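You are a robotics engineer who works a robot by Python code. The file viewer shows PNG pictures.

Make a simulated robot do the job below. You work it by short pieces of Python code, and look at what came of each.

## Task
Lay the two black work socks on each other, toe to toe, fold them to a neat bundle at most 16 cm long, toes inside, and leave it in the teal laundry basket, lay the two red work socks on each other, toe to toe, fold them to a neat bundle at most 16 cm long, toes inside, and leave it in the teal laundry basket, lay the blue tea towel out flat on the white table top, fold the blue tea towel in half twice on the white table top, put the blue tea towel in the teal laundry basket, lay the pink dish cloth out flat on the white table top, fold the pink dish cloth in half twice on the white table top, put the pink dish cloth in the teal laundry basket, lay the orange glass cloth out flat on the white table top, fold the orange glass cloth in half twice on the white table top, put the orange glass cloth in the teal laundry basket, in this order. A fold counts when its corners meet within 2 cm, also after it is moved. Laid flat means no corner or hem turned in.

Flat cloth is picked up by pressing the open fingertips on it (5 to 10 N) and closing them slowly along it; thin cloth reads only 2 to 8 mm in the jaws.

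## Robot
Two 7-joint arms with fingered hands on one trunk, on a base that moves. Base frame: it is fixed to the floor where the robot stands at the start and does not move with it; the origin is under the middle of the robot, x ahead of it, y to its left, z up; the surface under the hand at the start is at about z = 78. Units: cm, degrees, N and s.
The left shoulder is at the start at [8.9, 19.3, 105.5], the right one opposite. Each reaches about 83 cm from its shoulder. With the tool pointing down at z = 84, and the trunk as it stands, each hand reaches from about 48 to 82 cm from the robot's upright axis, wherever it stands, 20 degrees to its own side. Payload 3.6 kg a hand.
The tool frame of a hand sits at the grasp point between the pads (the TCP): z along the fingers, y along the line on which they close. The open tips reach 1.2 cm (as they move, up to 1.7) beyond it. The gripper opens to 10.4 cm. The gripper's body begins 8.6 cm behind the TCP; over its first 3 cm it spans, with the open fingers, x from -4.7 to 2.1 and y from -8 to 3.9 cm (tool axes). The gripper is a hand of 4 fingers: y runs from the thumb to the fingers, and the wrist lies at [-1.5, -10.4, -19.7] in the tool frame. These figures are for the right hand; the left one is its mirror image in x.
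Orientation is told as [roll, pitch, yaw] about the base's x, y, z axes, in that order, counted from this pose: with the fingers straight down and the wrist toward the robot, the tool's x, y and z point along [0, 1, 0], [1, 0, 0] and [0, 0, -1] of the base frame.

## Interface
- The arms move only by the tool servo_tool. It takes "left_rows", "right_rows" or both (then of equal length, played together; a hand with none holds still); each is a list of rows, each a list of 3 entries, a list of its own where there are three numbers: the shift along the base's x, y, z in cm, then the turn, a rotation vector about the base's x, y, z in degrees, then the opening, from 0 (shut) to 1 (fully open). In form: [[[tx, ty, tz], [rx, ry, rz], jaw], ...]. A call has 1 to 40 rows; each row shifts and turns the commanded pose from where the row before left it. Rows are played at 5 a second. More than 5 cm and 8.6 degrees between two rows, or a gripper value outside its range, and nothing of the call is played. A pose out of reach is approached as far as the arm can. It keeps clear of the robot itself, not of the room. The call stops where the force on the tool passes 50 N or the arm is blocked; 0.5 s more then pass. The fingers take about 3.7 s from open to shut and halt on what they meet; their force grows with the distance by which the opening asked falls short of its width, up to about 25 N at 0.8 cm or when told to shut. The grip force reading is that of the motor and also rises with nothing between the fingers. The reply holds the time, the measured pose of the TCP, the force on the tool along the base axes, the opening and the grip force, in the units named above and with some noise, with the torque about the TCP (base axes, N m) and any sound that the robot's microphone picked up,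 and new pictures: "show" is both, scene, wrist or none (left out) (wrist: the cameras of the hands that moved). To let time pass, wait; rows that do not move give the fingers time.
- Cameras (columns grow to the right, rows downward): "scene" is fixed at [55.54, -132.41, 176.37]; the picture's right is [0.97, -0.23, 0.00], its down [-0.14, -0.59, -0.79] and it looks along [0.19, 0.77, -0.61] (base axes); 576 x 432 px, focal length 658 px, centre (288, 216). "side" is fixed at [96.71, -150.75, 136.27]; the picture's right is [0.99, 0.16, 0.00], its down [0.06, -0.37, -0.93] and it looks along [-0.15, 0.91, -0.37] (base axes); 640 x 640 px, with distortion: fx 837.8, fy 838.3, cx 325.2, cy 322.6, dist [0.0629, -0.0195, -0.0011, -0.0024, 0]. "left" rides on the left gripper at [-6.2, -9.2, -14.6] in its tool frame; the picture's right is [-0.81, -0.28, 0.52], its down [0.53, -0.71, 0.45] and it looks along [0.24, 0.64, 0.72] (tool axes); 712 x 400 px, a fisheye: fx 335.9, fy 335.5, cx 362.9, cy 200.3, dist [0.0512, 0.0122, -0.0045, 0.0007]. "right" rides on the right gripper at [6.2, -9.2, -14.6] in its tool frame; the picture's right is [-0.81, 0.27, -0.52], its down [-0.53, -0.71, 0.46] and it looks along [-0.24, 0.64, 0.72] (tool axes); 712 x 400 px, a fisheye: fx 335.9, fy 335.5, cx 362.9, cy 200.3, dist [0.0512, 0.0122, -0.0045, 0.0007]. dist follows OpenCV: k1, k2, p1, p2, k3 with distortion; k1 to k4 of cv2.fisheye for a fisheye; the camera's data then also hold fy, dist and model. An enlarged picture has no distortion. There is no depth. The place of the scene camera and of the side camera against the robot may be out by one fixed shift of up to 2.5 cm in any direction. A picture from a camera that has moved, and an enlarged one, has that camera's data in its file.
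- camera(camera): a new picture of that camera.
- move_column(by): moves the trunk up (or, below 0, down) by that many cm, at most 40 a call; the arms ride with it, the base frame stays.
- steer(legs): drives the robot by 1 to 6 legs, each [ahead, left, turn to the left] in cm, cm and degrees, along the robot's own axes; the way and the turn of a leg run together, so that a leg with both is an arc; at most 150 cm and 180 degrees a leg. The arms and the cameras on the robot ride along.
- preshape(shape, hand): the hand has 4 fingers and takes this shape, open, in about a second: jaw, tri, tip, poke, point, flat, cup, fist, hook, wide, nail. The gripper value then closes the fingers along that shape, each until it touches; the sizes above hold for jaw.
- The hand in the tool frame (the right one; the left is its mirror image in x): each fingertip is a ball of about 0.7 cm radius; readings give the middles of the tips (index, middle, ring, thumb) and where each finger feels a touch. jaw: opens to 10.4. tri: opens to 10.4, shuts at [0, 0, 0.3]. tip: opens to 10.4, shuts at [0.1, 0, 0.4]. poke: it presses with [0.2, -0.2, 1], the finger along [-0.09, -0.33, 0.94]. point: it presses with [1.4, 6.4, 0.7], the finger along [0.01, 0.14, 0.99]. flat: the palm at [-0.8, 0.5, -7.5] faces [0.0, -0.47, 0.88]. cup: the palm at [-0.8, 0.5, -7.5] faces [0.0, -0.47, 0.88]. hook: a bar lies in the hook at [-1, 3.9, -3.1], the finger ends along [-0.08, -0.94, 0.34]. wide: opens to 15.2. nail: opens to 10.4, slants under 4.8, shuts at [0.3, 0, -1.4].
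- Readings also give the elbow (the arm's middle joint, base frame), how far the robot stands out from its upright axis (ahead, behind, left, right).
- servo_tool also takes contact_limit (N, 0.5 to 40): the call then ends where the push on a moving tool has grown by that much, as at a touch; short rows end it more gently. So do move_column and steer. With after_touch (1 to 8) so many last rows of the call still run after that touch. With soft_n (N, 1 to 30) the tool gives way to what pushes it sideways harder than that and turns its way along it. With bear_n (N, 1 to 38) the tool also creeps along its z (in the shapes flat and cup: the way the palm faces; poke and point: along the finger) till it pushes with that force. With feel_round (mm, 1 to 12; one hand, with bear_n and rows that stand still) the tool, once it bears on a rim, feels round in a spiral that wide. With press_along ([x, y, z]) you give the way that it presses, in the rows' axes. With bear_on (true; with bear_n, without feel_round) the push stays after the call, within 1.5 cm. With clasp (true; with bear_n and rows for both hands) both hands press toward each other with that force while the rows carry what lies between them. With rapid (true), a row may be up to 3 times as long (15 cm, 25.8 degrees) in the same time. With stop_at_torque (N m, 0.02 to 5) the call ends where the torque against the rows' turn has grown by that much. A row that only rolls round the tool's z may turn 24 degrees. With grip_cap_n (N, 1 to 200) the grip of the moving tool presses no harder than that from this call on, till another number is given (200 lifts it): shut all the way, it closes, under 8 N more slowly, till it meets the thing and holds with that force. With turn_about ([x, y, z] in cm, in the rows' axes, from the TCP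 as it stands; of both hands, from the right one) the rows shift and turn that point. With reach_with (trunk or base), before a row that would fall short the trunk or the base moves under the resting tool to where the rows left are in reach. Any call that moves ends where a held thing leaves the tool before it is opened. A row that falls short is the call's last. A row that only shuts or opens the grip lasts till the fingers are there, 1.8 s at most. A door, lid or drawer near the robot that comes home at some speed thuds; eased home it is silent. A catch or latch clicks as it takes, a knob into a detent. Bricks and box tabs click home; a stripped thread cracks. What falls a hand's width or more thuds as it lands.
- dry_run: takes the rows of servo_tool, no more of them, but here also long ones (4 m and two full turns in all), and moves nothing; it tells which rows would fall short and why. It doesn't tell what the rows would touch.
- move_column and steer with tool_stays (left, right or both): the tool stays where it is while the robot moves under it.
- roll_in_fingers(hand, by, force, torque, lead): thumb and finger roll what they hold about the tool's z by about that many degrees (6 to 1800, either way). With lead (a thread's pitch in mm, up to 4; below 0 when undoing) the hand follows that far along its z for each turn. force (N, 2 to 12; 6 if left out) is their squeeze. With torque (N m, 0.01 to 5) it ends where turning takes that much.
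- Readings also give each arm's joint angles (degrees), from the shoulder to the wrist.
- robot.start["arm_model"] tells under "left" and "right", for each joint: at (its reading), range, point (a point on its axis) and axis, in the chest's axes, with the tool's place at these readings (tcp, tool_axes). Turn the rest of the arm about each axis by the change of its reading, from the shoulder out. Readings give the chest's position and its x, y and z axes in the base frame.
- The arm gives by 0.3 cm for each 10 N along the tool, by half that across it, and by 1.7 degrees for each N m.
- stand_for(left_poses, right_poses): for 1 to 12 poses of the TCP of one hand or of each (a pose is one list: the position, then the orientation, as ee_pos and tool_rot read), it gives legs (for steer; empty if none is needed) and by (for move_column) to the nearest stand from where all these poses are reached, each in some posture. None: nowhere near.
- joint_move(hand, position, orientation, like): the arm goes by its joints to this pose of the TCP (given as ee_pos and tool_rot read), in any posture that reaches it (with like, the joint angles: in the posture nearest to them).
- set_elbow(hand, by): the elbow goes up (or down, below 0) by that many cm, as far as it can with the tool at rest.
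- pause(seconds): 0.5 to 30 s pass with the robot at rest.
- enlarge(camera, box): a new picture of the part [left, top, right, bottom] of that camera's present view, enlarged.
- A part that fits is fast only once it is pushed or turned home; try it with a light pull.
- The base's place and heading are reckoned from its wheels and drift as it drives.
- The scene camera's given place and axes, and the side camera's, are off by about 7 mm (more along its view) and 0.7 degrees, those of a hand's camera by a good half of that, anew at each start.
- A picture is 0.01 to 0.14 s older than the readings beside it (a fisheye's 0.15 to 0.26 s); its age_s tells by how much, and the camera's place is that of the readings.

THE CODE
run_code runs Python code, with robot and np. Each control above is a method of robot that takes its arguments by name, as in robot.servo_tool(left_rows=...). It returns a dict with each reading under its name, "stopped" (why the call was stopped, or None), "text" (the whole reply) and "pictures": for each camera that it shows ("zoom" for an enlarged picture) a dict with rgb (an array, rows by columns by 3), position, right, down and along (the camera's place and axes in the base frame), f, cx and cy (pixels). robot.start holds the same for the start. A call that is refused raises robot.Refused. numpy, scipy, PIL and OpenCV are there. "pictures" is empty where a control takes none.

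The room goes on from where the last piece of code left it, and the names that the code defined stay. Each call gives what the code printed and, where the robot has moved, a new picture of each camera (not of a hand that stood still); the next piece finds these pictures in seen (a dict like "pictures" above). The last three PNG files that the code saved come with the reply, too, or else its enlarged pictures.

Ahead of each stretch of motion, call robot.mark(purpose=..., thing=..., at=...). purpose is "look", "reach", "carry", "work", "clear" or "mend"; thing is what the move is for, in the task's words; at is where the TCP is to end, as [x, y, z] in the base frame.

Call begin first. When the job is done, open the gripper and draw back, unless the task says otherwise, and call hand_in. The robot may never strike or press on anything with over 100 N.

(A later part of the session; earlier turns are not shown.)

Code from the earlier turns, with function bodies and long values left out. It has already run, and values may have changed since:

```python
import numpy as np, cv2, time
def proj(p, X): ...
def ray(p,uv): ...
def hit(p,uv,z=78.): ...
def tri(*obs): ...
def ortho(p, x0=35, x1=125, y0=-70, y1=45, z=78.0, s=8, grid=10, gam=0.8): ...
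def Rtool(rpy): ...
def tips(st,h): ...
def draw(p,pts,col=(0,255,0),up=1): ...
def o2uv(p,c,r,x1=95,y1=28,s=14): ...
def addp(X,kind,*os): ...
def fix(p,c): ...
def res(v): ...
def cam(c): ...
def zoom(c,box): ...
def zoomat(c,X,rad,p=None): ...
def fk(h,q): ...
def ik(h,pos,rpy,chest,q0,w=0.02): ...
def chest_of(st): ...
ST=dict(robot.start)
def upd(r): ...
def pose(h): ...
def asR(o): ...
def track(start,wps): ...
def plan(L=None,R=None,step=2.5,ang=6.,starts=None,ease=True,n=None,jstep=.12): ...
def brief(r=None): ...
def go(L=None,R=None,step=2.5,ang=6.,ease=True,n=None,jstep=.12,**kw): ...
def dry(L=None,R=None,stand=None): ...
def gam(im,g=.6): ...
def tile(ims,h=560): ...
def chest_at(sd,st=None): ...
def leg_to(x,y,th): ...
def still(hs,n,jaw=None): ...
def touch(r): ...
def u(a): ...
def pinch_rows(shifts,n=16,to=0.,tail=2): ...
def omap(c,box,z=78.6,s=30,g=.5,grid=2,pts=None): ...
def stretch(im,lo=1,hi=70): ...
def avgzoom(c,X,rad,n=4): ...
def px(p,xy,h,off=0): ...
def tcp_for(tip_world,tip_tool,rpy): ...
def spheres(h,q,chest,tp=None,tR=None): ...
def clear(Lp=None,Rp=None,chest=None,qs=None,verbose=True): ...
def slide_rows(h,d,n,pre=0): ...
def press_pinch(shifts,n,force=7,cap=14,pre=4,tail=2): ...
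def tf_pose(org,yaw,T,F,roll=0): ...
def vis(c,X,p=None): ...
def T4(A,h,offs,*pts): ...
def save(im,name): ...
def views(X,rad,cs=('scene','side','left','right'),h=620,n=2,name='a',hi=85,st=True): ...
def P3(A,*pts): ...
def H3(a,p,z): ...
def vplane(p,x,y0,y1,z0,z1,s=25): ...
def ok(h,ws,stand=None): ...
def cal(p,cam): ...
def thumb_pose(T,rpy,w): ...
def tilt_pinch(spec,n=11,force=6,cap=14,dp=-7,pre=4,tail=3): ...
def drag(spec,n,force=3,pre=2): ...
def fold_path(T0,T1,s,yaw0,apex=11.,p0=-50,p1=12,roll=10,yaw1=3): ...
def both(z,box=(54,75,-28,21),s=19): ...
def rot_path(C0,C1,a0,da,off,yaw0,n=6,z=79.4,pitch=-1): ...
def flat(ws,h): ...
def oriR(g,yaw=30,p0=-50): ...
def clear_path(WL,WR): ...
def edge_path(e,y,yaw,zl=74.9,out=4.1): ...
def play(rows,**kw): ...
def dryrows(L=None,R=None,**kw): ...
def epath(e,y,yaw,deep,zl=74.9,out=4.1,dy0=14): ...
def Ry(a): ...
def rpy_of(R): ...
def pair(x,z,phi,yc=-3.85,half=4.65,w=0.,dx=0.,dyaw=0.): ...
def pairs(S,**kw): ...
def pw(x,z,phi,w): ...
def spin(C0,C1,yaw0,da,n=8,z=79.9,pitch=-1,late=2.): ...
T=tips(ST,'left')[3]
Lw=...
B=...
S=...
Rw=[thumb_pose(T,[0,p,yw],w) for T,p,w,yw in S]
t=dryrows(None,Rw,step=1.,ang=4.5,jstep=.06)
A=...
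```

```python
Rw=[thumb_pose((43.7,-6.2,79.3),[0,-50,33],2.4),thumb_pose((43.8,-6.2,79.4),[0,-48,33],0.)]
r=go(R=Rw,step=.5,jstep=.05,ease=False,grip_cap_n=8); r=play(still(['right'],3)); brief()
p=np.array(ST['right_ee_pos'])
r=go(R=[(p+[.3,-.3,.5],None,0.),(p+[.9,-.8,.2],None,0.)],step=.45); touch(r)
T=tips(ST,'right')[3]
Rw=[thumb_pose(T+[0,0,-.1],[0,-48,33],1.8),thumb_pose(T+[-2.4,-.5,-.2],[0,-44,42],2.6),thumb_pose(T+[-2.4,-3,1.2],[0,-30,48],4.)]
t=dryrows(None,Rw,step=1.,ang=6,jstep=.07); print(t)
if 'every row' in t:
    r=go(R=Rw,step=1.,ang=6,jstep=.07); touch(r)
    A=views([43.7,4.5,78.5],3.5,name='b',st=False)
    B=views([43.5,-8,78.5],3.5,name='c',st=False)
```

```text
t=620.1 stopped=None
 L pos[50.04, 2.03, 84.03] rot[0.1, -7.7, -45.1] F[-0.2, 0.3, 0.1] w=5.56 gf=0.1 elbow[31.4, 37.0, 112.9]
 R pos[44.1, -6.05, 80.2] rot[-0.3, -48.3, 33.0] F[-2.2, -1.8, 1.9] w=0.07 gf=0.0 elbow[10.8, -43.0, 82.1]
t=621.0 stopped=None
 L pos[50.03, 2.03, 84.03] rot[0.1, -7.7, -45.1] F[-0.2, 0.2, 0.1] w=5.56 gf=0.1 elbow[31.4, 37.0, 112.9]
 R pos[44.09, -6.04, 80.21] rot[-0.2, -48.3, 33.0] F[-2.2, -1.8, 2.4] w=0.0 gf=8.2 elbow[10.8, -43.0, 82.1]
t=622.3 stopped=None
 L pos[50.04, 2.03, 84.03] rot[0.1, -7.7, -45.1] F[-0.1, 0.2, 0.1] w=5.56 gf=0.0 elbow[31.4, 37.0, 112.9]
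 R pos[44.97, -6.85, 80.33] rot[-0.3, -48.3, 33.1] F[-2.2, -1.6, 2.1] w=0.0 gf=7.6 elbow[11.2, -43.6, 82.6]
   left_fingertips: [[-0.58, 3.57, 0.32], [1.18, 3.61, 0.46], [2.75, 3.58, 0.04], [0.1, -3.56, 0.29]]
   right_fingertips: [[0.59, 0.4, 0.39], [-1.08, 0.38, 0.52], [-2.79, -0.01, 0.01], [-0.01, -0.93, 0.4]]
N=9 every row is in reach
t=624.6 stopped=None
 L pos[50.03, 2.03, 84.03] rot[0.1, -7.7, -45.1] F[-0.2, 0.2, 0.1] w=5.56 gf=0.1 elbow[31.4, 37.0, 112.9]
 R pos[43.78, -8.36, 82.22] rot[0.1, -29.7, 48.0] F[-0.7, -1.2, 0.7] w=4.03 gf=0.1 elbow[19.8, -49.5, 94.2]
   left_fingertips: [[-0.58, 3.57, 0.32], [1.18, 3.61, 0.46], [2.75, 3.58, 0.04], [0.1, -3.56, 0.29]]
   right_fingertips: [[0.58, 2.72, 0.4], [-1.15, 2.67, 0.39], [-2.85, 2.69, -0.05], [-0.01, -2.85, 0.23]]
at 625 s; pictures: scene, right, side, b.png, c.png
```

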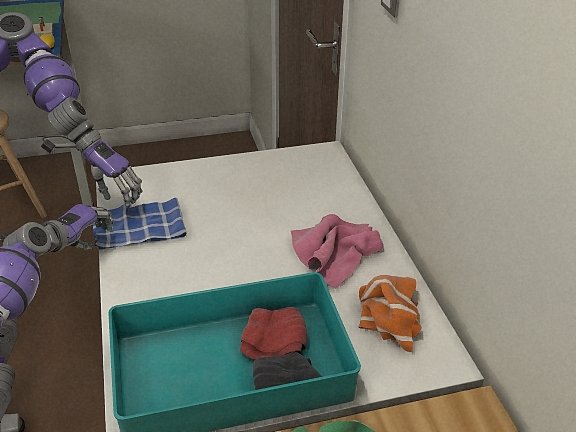

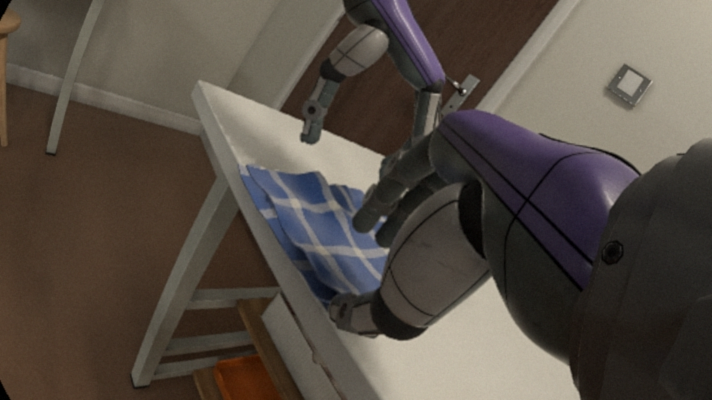

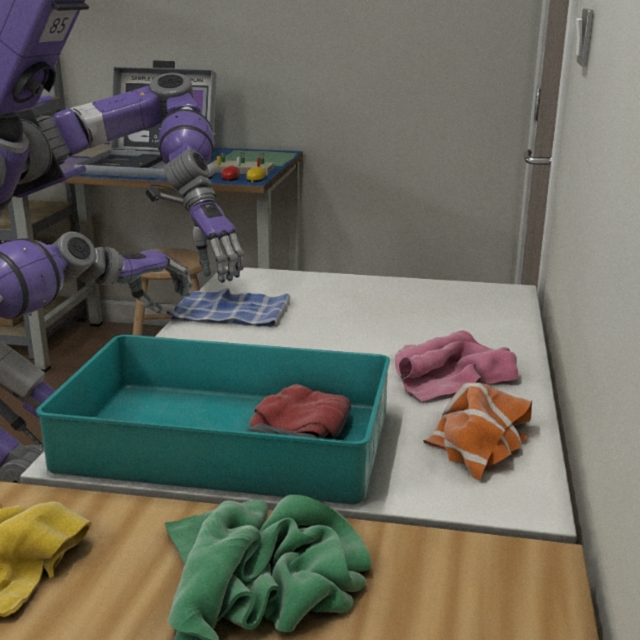

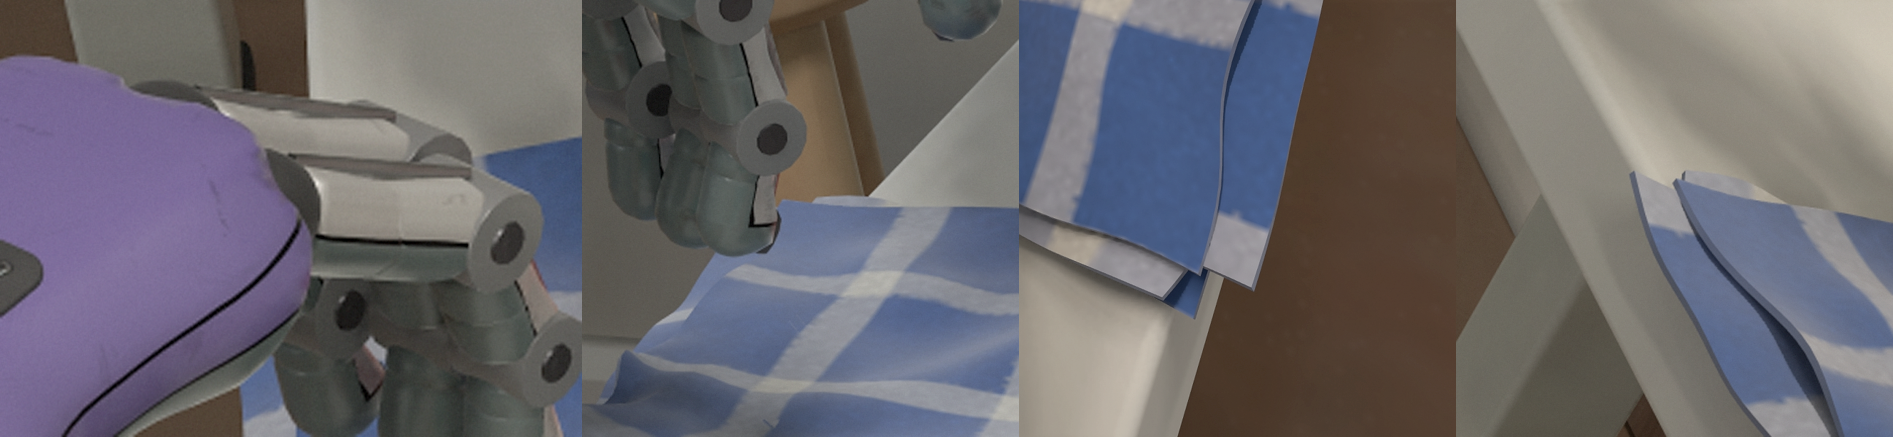

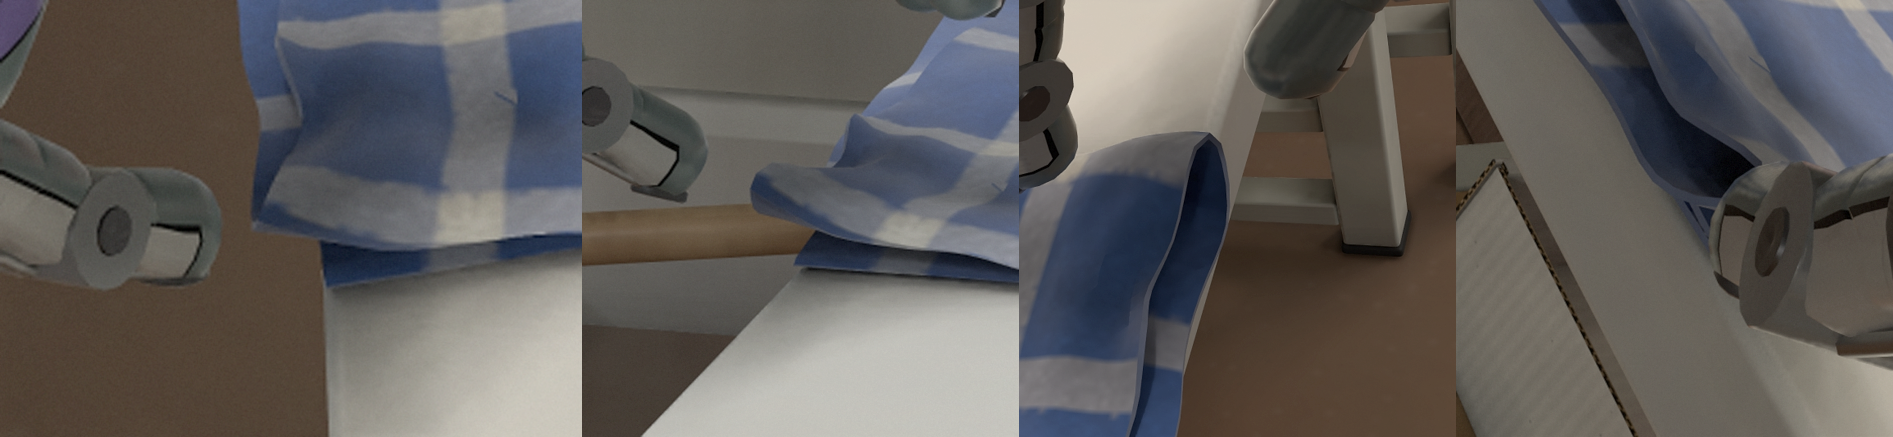

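```python
ER=epath(43.85,-6.7,31,False,zl=75.6,dy0=17)
Lw=[((48.8,-.5,82.2),[0,-4,-42],0.),((48.6,-1.2,79.75),[0,-3,-42],0.)]
Rw=[((43.5,-10,82),[0,-34,48],.44),((43.2,-10.5,81.6),[0,-36,48],.44)]
t=dryrows(Lw,Rw,step=1.2,jstep=.075); print(t); clear_path(Lw,Rw)
if 'every row' in t:
    robot.mark(purpose='work',thing='blue tea towel',at=[46.6,-1.2,79.5])
    r=go(L=Lw,R=Rw,step=1.2,jstep=.075)
    r=play(still(['left'],3),bear_n=3); brief()
    p=np.array(ST['left_ee_pos'])
    r=go(L=[(p+[-2.0,0,0],None,0.)],n=5,bear_n=3); touch(r)
    A=views([43,-2,78],9,name='b',st=False)
```

```text
N=11 every row is in reach
(3.8, 'knuckle', 'fingers') (3.7, 'knuckle', 'fingers') 
t=627.2 stopped=None
 L pos[48.56, -1.21, 79.76] rot[-0.2, -3.0, -42.1] F[-0.2, 0.3, 0.1] w=0.0 gf=8.5 elbow[34.9, 33.4, 110.4]
 R pos[43.2, -10.45, 81.54] rot[-0.3, -35.9, 48.2] F[-1.3, -1.3, 1.0] w=4.63 gf=0.1 elbow[15.9, -50.9, 94.5]
t=628.2 stopped=None
 L pos[48.55, -1.21, 79.44] rot[-0.1, -3.0, -42.1] F[0.0, 0.2, 1.8] w=0.0 gf=8.1 elbow[34.9, 33.4, 110.2]
 R pos[43.2, -10.44, 81.56] rot[-0.4, -35.9, 48.3] F[-1.2, -1.3, 0.9] w=4.63 gf=0.0 elbow[15.9, -50.9, 94.5]
t=629.6 stopped=None
 L pos[46.62, -1.23, 79.4] rot[-0.1, -3.1, -42.1] F[1.1, 0.4, 3.7] w=0.0 gf=8.7 elbow[34.6, 34.0, 109.6]
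 R pos[43.19, -10.45, 81.56] rot[-0.4, -35.9, 48.3] F[-1.2, -1.2, 0.8] w=4.63 gf=0.1 elbow[15.9, -50.9, 94.5]
   left_fingertips: [[-0.46, 0.38, 0.42], [1.03, 0.11, 0.4], [2.76, 0.01, 0.05], [0.09, -0.44, 0.34]]
   right_fingertips: [[0.52, 2.83, 0.36], [-1.1, 2.93, 0.38], [-2.72, 3.02, 0.06], [-0.03, -3.12, 0.15]]
at 630 s; pictures: scene, right, left, side, b.png
```

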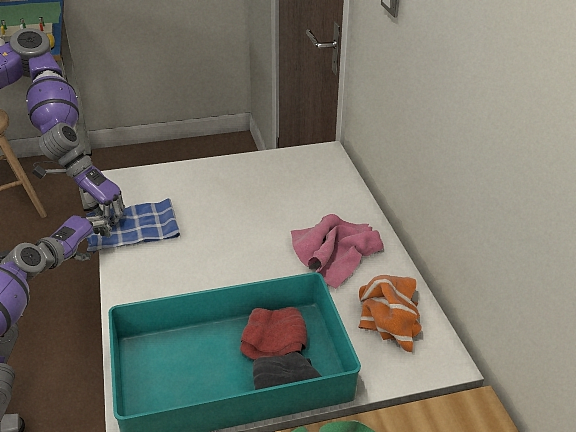

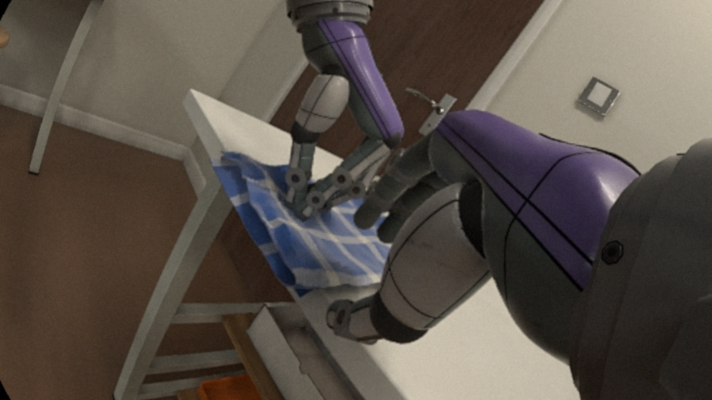

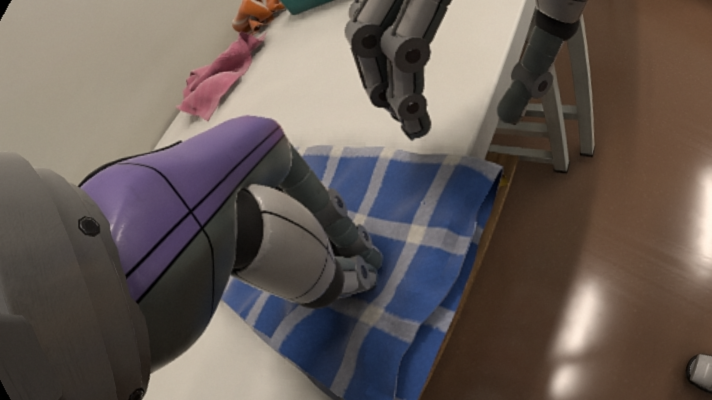

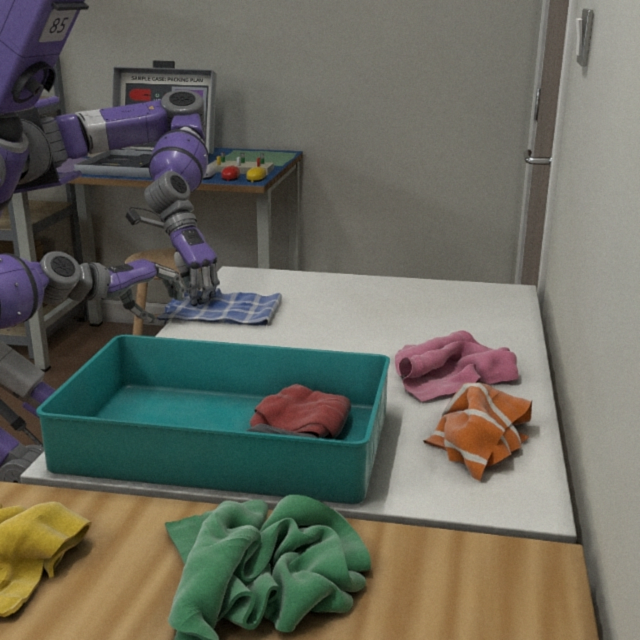

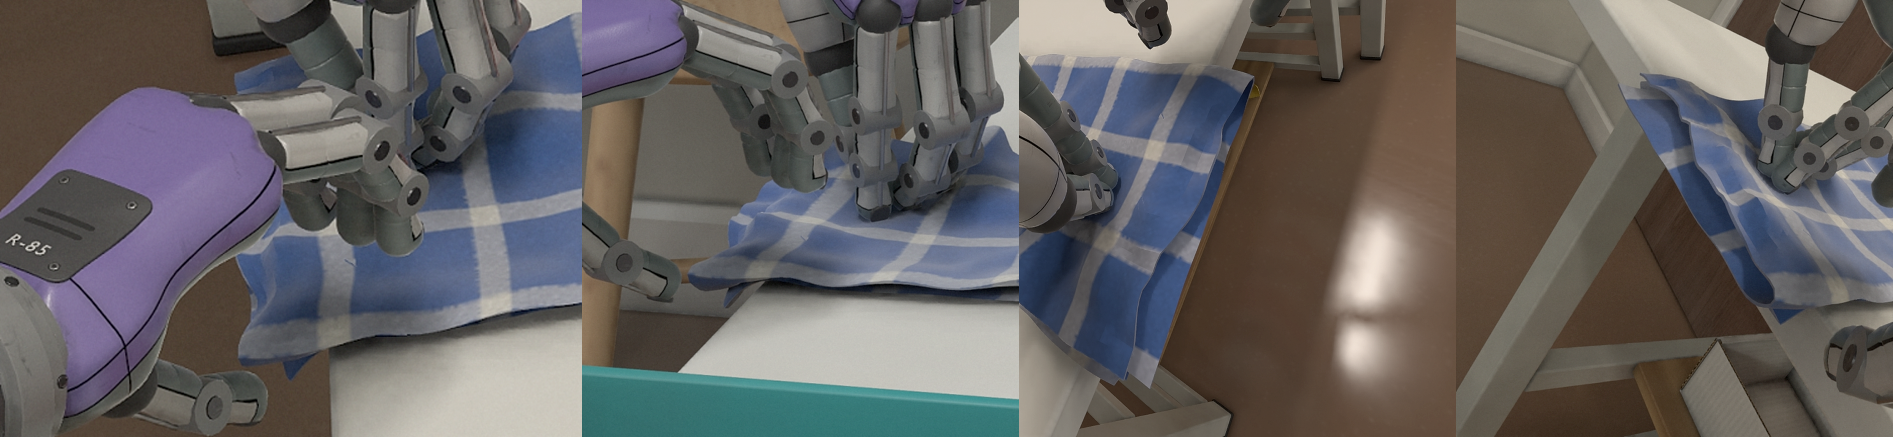

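```python
EL=epath(44.0,2.9,-31,False,zl=75.3,dy0=19); ER=epath(43.85,-6.6,31,False,zl=75.3,dy0=17)
p=np.array(ST['left_ee_pos'])
Lw=[(p+[0,0,1.6],None,0.),((45.3,3,82.6),[0,-20,-50],.3)]+EL
Rw=[(None,None,None),(None,None,None)]+ER
t=dryrows(Lw,Rw,step=1.,ang=4.5,jstep=.07); print(t)
if 'every row' in t:
    robot.mark(purpose='reach',thing='blue tea towel',at=[43,-6.6,79.5])
    r=go(L=Lw,R=Rw,step=1.,ang=4.5,jstep=.07); touch(r)
    A=views([42.7,-2,78],8,name='b',st=False)
```

```text
N=22 every row is in reach
t=634.5 stopped=None
 L pos[44.12, 2.19, 79.54] rot[-0.3, -51.9, -30.8] F[0.1, 0.1, -0.4] w=3.96 gf=0.0 elbow[19.4, 41.9, 91.1]
 R pos[44.04, -5.88, 79.71] rot[0.4, -52.2, 30.7] F[-2.6, -1.9, 1.8] w=3.89 gf=0.1 elbow[6.5, -39.6, 79.5]
   left_fingertips: [[-0.63, 2.68, 0.4], [1.04, 2.72, 0.45], [2.81, 2.53, 0.03], [-0.08, -2.58, 0.3]]
   right_fingertips: [[0.71, 2.57, 0.39], [-1.11, 2.58, 0.38], [-2.82, 2.5, 0.0], [0.01, -2.65, 0.28]]
at 635 s; pictures: scene, right, left, side, b.png
```

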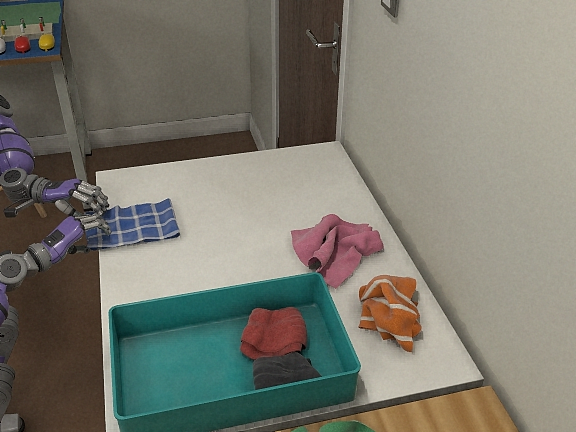

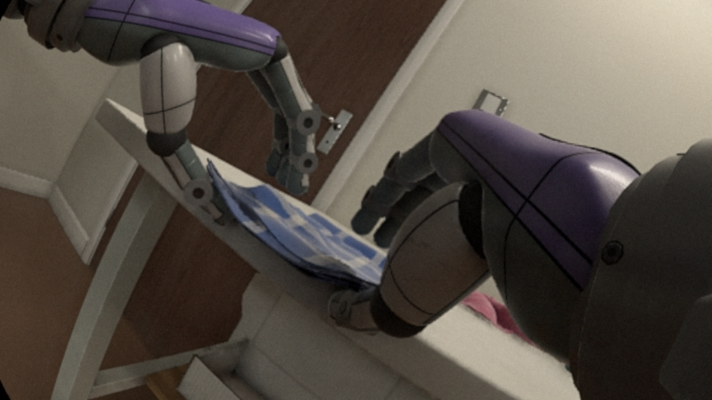

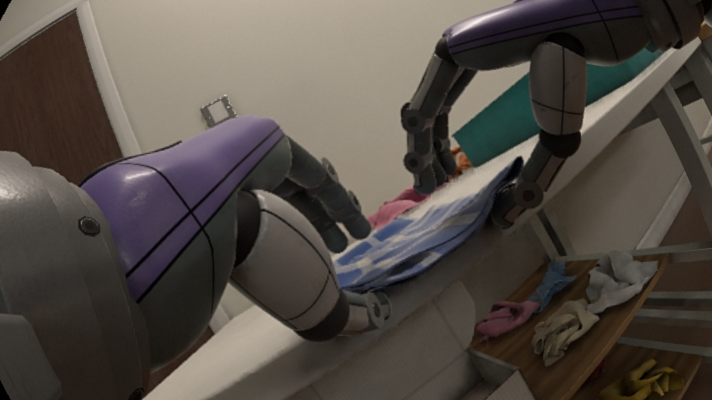

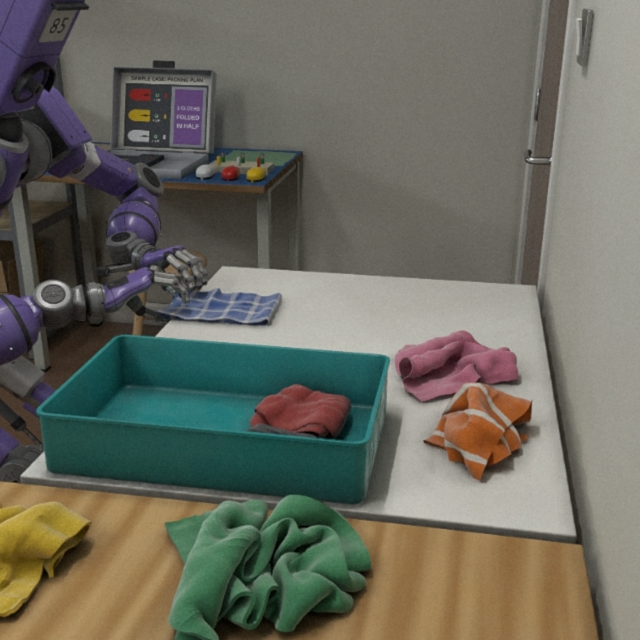

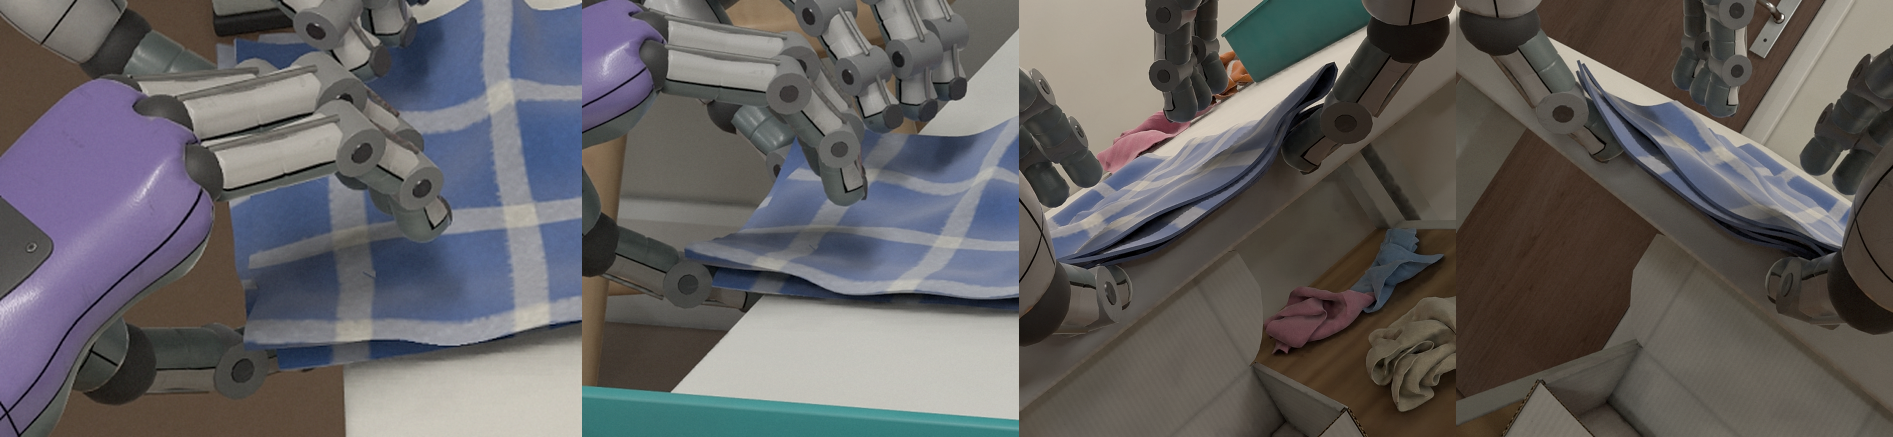

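```python
CL=[thumb_pose((43.15,2.9,78.65),[0,-50,-31],0.)]; CR=[thumb_pose((43.0,-6.6,78.65),[0,-50,31],0.)]
r=go(L=CL,R=CR,n=9,grip_cap_n=10); r=play(still(['left','right'],3)); brief(); touch(r)
A=views([42.7,-2,78.8],8,name='b',st=False)
BK=dict(x0=46.7,x1=87.8,y0=-63.3,y1=-38.7,z=87.)
def wall_gap(h,pos,rpy,w=0.):
    R=asR(rpy); m=1 if h=='right' else -1; out=[]
    S=[((-1.5,-7,-15.3),5.2,'flange'),((-1.2,-2.5,-10.8),4.0,'palm'),((-3.3,2.6,-7.8),1.6,'ringknuckle'),((1,2.6,-7.8),1.6,'indexknuckle'),((-3.1,3+w*.3,-3.4),1.2,'ringpip'),((-2.8,.7+w/2,0),.9,'ringtip'),((0,-4.2-w*.15,-6),2.,'thumbbase'),((0,-2.3-w*.4,-2),1.1,'thumbip'),((0,-.8-w/2,.3),.9,'thumbtip'),((6.8,-10,-15.5),2.7,'cam'),((-1.5,-10.4,-19.7),6,'wrist')]
    for t_,r_,n_ in S:
        c=np.array(pos)+R@(np.array(t_)*[m,1,1]); dz=max(0,c[2]-BK['z'])
        for k,ax in (('x0',0),('x1',0),('y0',1),('y1',1)):
            o=1-ax; lo,hi=(BK['y0'],BK['y1']) if ax==0 else (BK['x0'],BK['x1'])
            do=max(0,lo-c[o],c[o]-hi); wall=BK[k]+(-.35 if k[1]=='0' else .35)
            out.append((round(float(np.sqrt(max(0,abs(c[ax]-wall)-.35)**2+dz**2+do**2)-r_),1),n_,k))
    return min(out)
def pair2(x,z,o,yc,half=4.75,w=0.):
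    return [thumb_pose((x,yc+s*half,z),[-s*o[0],o[1],-s*o[2]],w) for s in (1,-1)]
for o in ([31,17,20],[22,15,20],[16,15,22],[12,12,25]):
    P=pair2(64.5,82.6,o,-51); Q=pair2(64.5,82.6,o,-51,w=3.2)
    print(o,wall_gap('right',P[1][0],P[1][1]),wall_gap('right',Q[1][0],Q[1][1],3.2),end=' ')
    P=pair2(64.5,82.6,o,-3); clear(P[0][:2],P[1][:2])
    Rm=Rtool(P[1][1]); print('   cam y',(P[1][0]+Rm@[6.8,-10,-15.5]).round(1))
```

```text
t=637.4 stopped=None
 L pos[43.37, 2.75, 79.46] rot[0.5, -50.2, -31.4] F[0.6, 0.0, 0.7] w=0.0 gf=6.8 elbow[18.9, 42.4, 91.7]
 R pos[43.24, -6.48, 79.48] rot[0.1, -49.9, 30.9] F[-2.3, -1.5, 3.1] w=0.0 gf=4.9 elbow[6.6, -40.7, 80.3]
t=638.3 stopped=None
 L pos[43.36, 2.73, 79.46] rot[0.5, -50.2, -31.4] F[0.3, -0.6, 1.2] w=0.0 gf=9.9 elbow[18.9, 42.4, 91.7]
 R pos[43.24, -6.47, 79.49] rot[0.2, -49.9, 30.9] F[-1.9, -0.9, 4.1] w=0.0 gf=9.8 elbow[6.6, -40.7, 80.3]
   left_fingertips: [[-0.58, 0.64, 0.52], [0.99, 0.47, 0.45], [2.85, -0.08, 0.1], [0.05, -1.18, 0.49]]
   right_fingertips: [[0.71, 0.63, 0.39], [-1.15, 0.42, 0.59], [-2.75, -0.06, 0.12], [0.02, -1.02, 0.42]]
[31, 17, 20] (0.9, 'palm', 'y0') (0.6, 'palm', 'y0') gap (4.7, 'fingers', 'fingers') lowest (84.1, 'left', 'knuckle') err 0.0 0.0
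   cam y [ 61.7 -11.2 101.6]
[22, 15, 20] (2.0, 'ringknuckle', 'y0') (2.2, 'palm', 'y0') gap (3.1, 'fingers', 'fingers') lowest (84.6, 'left', 'knuckle') err 0.0 0.0
   cam y [ 60.1  -8.9 101.6]
[16, 15, 22] (3.0, 'ringknuckle', 'y0') (3.2, 'palm', 'y0') gap (1.7, 'fingers', 'fingers') lowest (85.4, 'right', 'elbow') err 0.0 0.0
   cam y [ 59.5  -7.4 101.5]
[12, 12, 25] (3.8, 'palm', 'y0') (4.0, 'palm', 'y0') gap (0.9, 'fingers', 'fingers') lowest (84.9, 'right', 'elbow') err 0.0 0.0
   cam y [ 58.1  -7.  101. ]
at 638 s; pictures: scene, right, left, side, b.png
```

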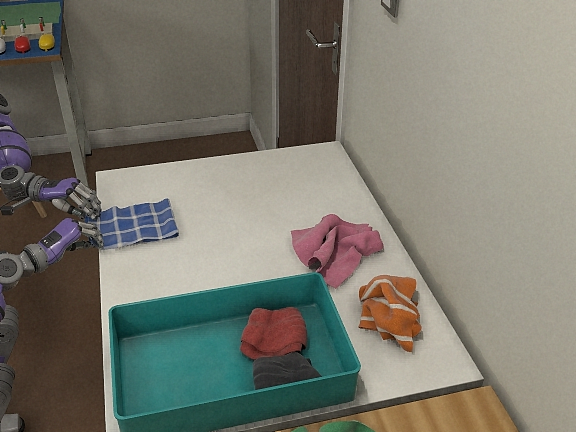

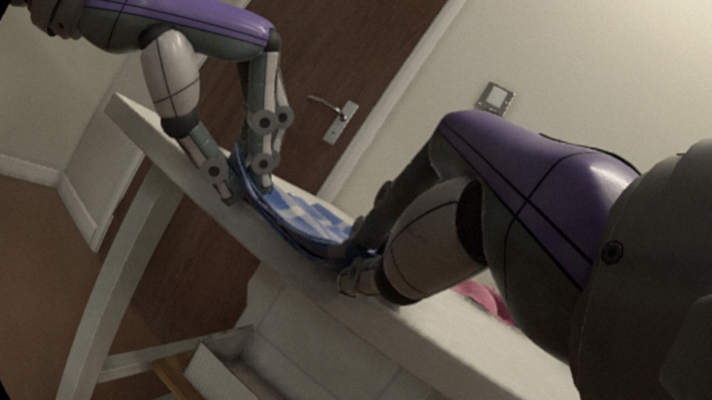

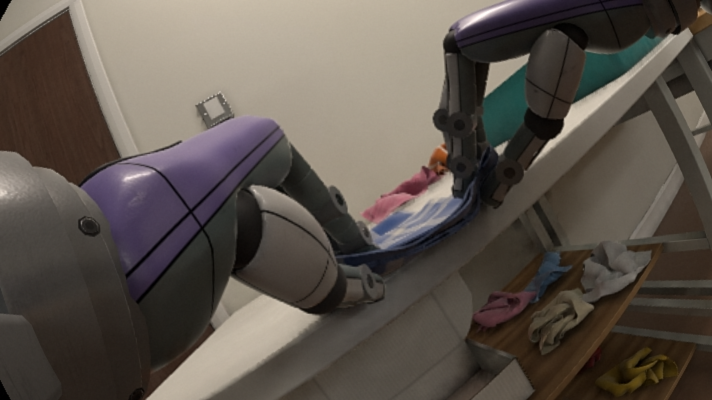

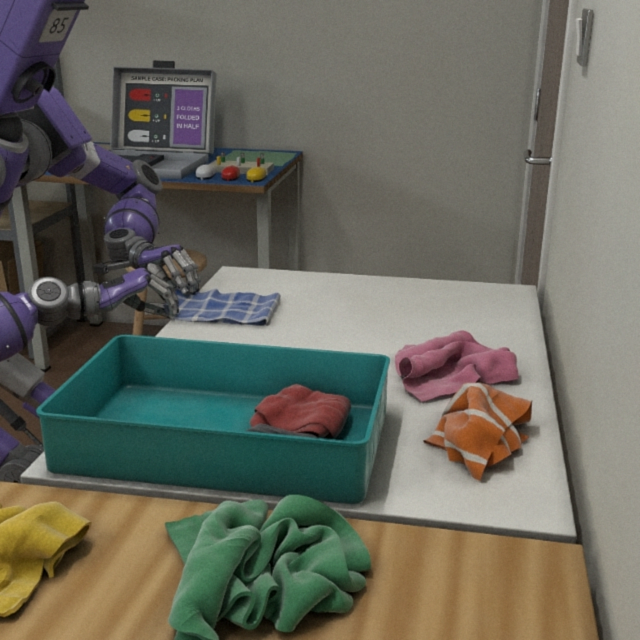

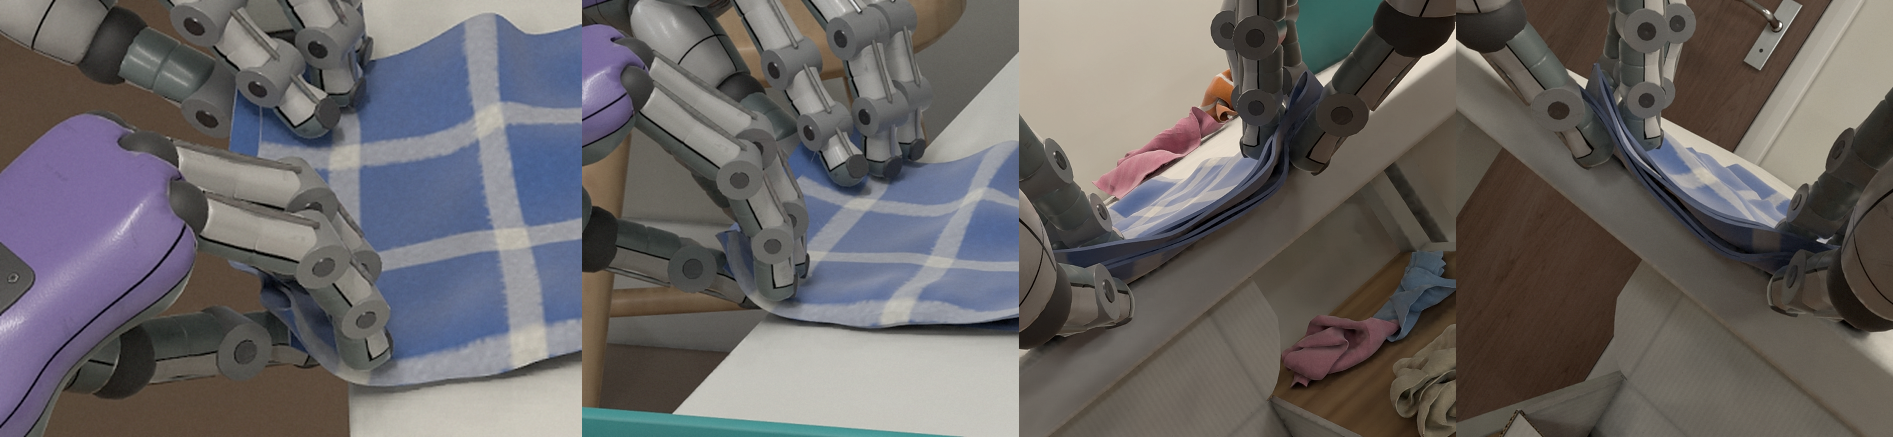

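```python
WL,WR=pairs([(45,81.5,11),(48.5,88,28),(50.5,97,38),(50.5,110,45)],yc=-1.85,half=4.75)
t=dryrows(WL,WR,step=2.2,ang=4.5); print(t)
if 'every row' in t:
    robot.mark(purpose='carry',thing='blue tea towel',at=[65.3,-55.6,82.7])
    r=go(L=WL,R=WR,step=2.2,ang=4.5); touch(r)
    A=views([51,-2,100],14,name='b',st=False,cs=('scene','side'))
```

```text
N=18 every row is in reach
t=642.4 stopped=None
 L pos[51.18, 2.78, 110.36] rot[-21.4, -8.5, -19.6] F[-0.1, -1.1, -0.6] w=0.0 gf=10.7 elbow[30.2, 38.1, 113.2]
 R pos[51.15, -6.52, 110.38] rot[21.4, -9.1, 19.7] F[0.0, 0.2, 0.1] w=0.0 gf=9.8 elbow[37.1, -36.0, 103.3]
   left_fingertips: [[-0.57, 0.5, 0.48], [1.1, 0.36, 0.48], [2.85, -0.08, 0.1], [0.05, -1.18, 0.49]]
   right_fingertips: [[0.71, 0.63, 0.39], [-1.17, 0.49, 0.53], [-2.75, -0.06, 0.12], [0.02, -1.02, 0.42]]
at 644 s; pictures: scene, right, left, side, b.png
```

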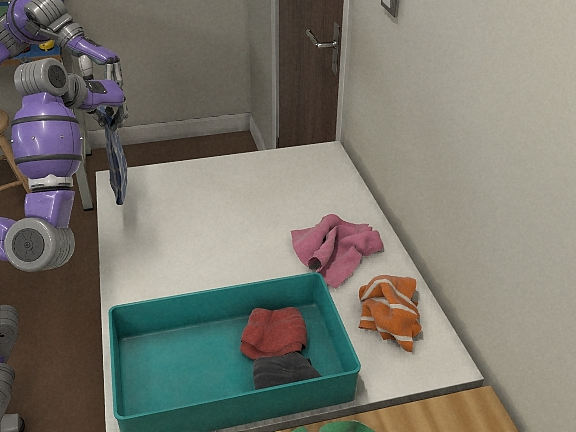

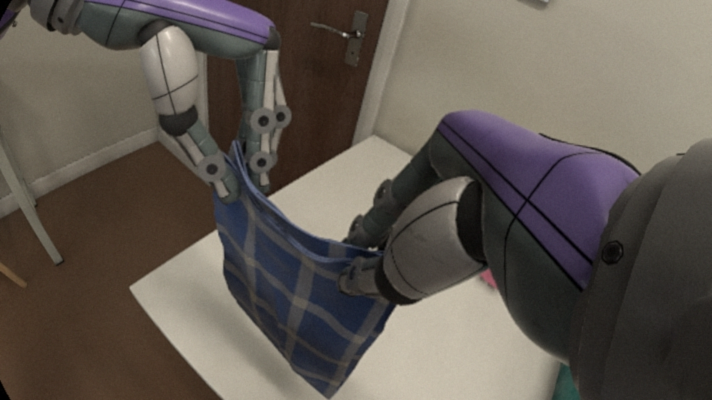

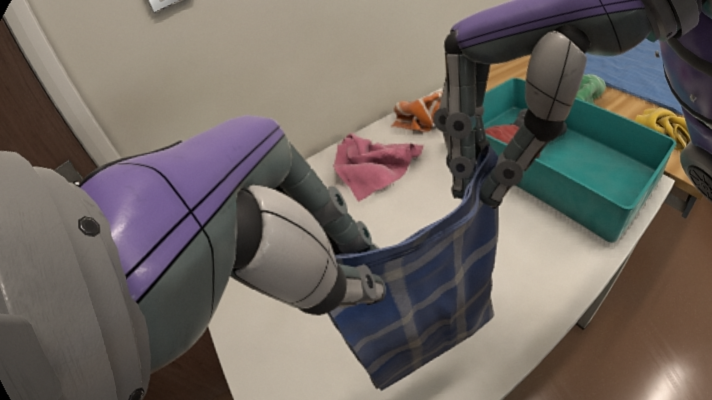

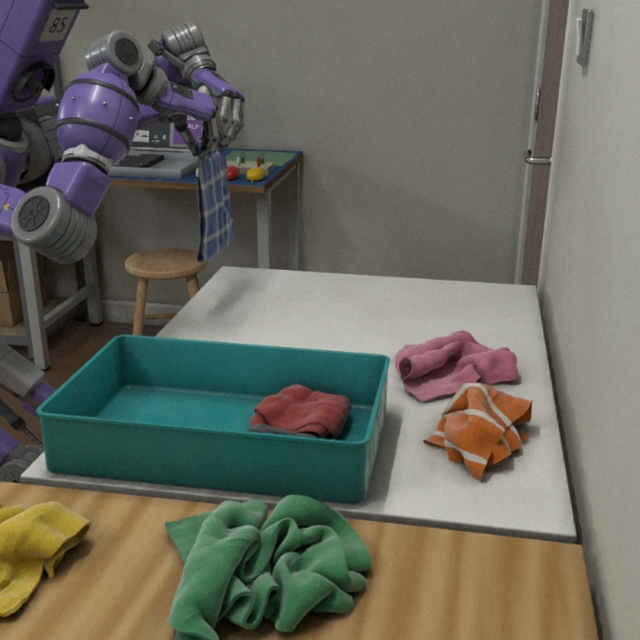

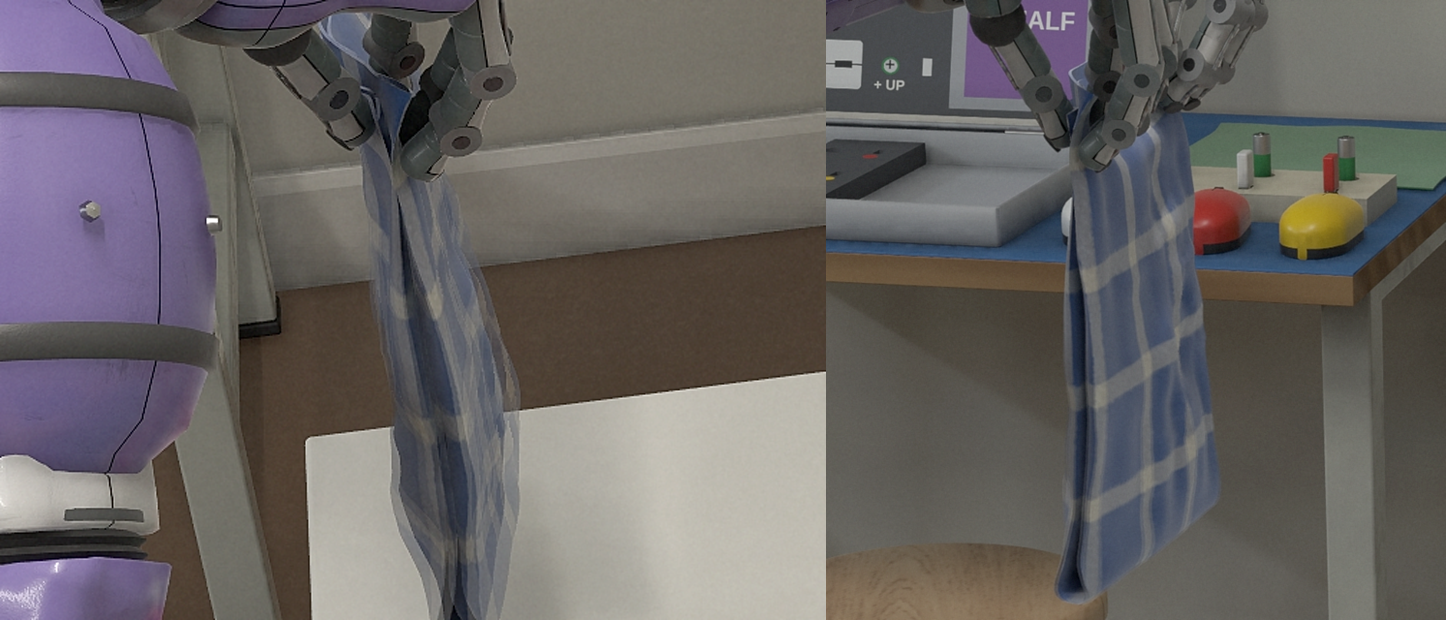

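```python
def lay_path(yc,x0=49.5,zf=78.5,Lh=20.3):
    S=[(x0,110,[21,-9,20]),(x0,zf+Lh+.3,[21,-6,20]),(x0+1.8,zf+Lh-2.2,[21,-3,20]),(x0+5.3,zf+Lh-5.3,[21,2,20]),(x0+9.2,zf+Lh-9.2,[22,8,20]),(x0+12.5,zf+Lh-12.7,[22,12,20]),(x0+15.3,zf+4.2,[22,15,20])]
    P=[pair2(x,z,o,yc) for x,z,o in S]; return [p[0] for p in P],[p[1] for p in P]
XL,XR=lay_path(-51)
for st in ((0.3,-50,0),(0.3,-42,0),(1,-36,-5),(2,-32,-12),(4,-28,-18),(3,-36,-10)):
    print(st,[l[:170] for l in dry(XL,XR,stand=st).split('\n') if 'fingertips' not in l])
save(gam(cam('left')['rgb'],.7),'a')
print(proj(cam('left'),np.array([[30,-60,0],[10,-60,0],[30,-90,0],[0,-80,0],[30,-30,0]],float)))
```

```text
(0.3, -50, 0) ['every row is in reach']
(0.3, -42, 0) ['every row is in reach']
(1, -36, -5) ['every row is in reach']
(2, -32, -12) ['every row is in reach']
(4, -28, -18) ['every row is in reach']
(3, -36, -10) ['every row is in reach']
[[603.25969114 367.89385361]
 [644.93339301 401.87186258]
 [640.91474359 312.77485297]
 [689.73721401 375.94597797]
 [551.76643341 430.36233036]]
at 645 s; pictures: scene, side, a.png
```

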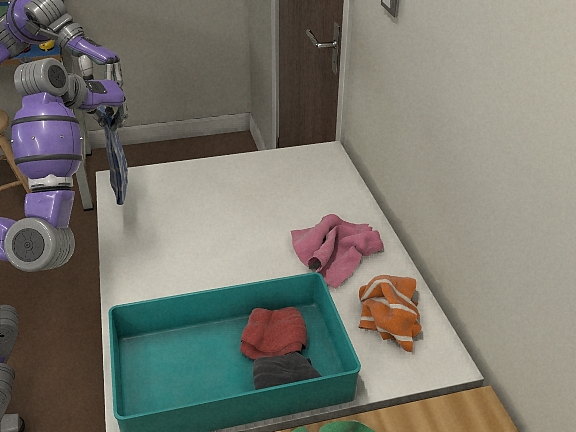

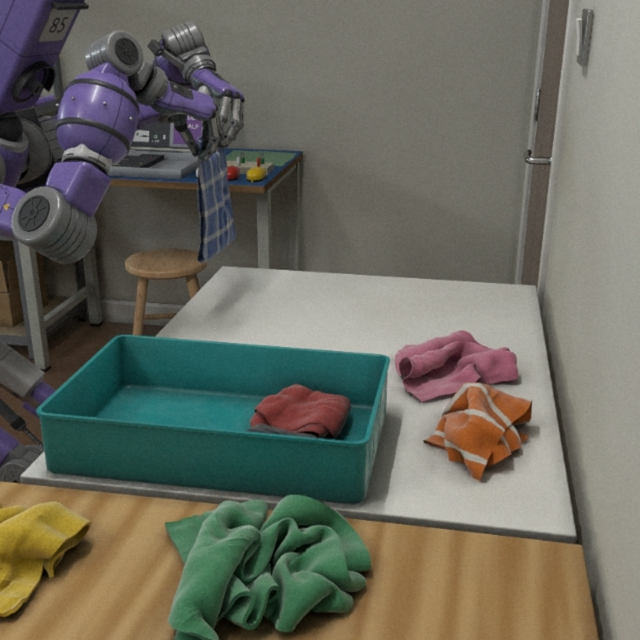

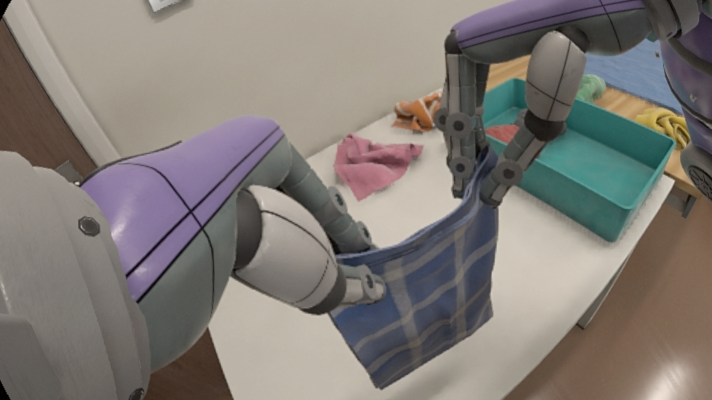

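```python
lg=leg_to(2,-33,-11); print(lg)
r=upd(robot.steer(legs=[lg])); brief(); print(ST['robot x, y, heading']); touch(r)
save(np.hstack([ortho(cam(c),40,92,-70,-32,z=87,s=16,grid=2,gam=.7) for c in ('left','right')]+[omap('scene',(40,92,-70,-32),z=87,s=16,g=.7,grid=2)]),'a')
```

```text
[4.61, -29.63, -10.8]
t=648.0 stopped=None
 L pos[53.09, -36.7, 110.32] rot[-21.4, -8.5, -30.7] F[-0.1, -0.9, -0.2] w=0.0 gf=10.1 elbow[39.3, 2.1, 113.1]
 R pos[51.24, -45.81, 110.32] rot[21.4, -9.1, 8.5] F[0.3, 0.0, 0.4] w=0.0 gf=9.6 elbow[31.7, -72.0, 103.3]
[1.65, -32.27, -11.6]
   left_fingertips: [[-0.57, 0.5, 0.48], [1.1, 0.36, 0.48], [2.85, -0.08, 0.1], [0.05, -1.18, 0.49]]
   right_fingertips: [[0.71, 0.63, 0.39], [-1.17, 0.49, 0.53], [-2.75, -0.06, 0.12], [0.02, -1.02, 0.42]]
at 648 s; pictures: scene, right, left, side, a.png
```

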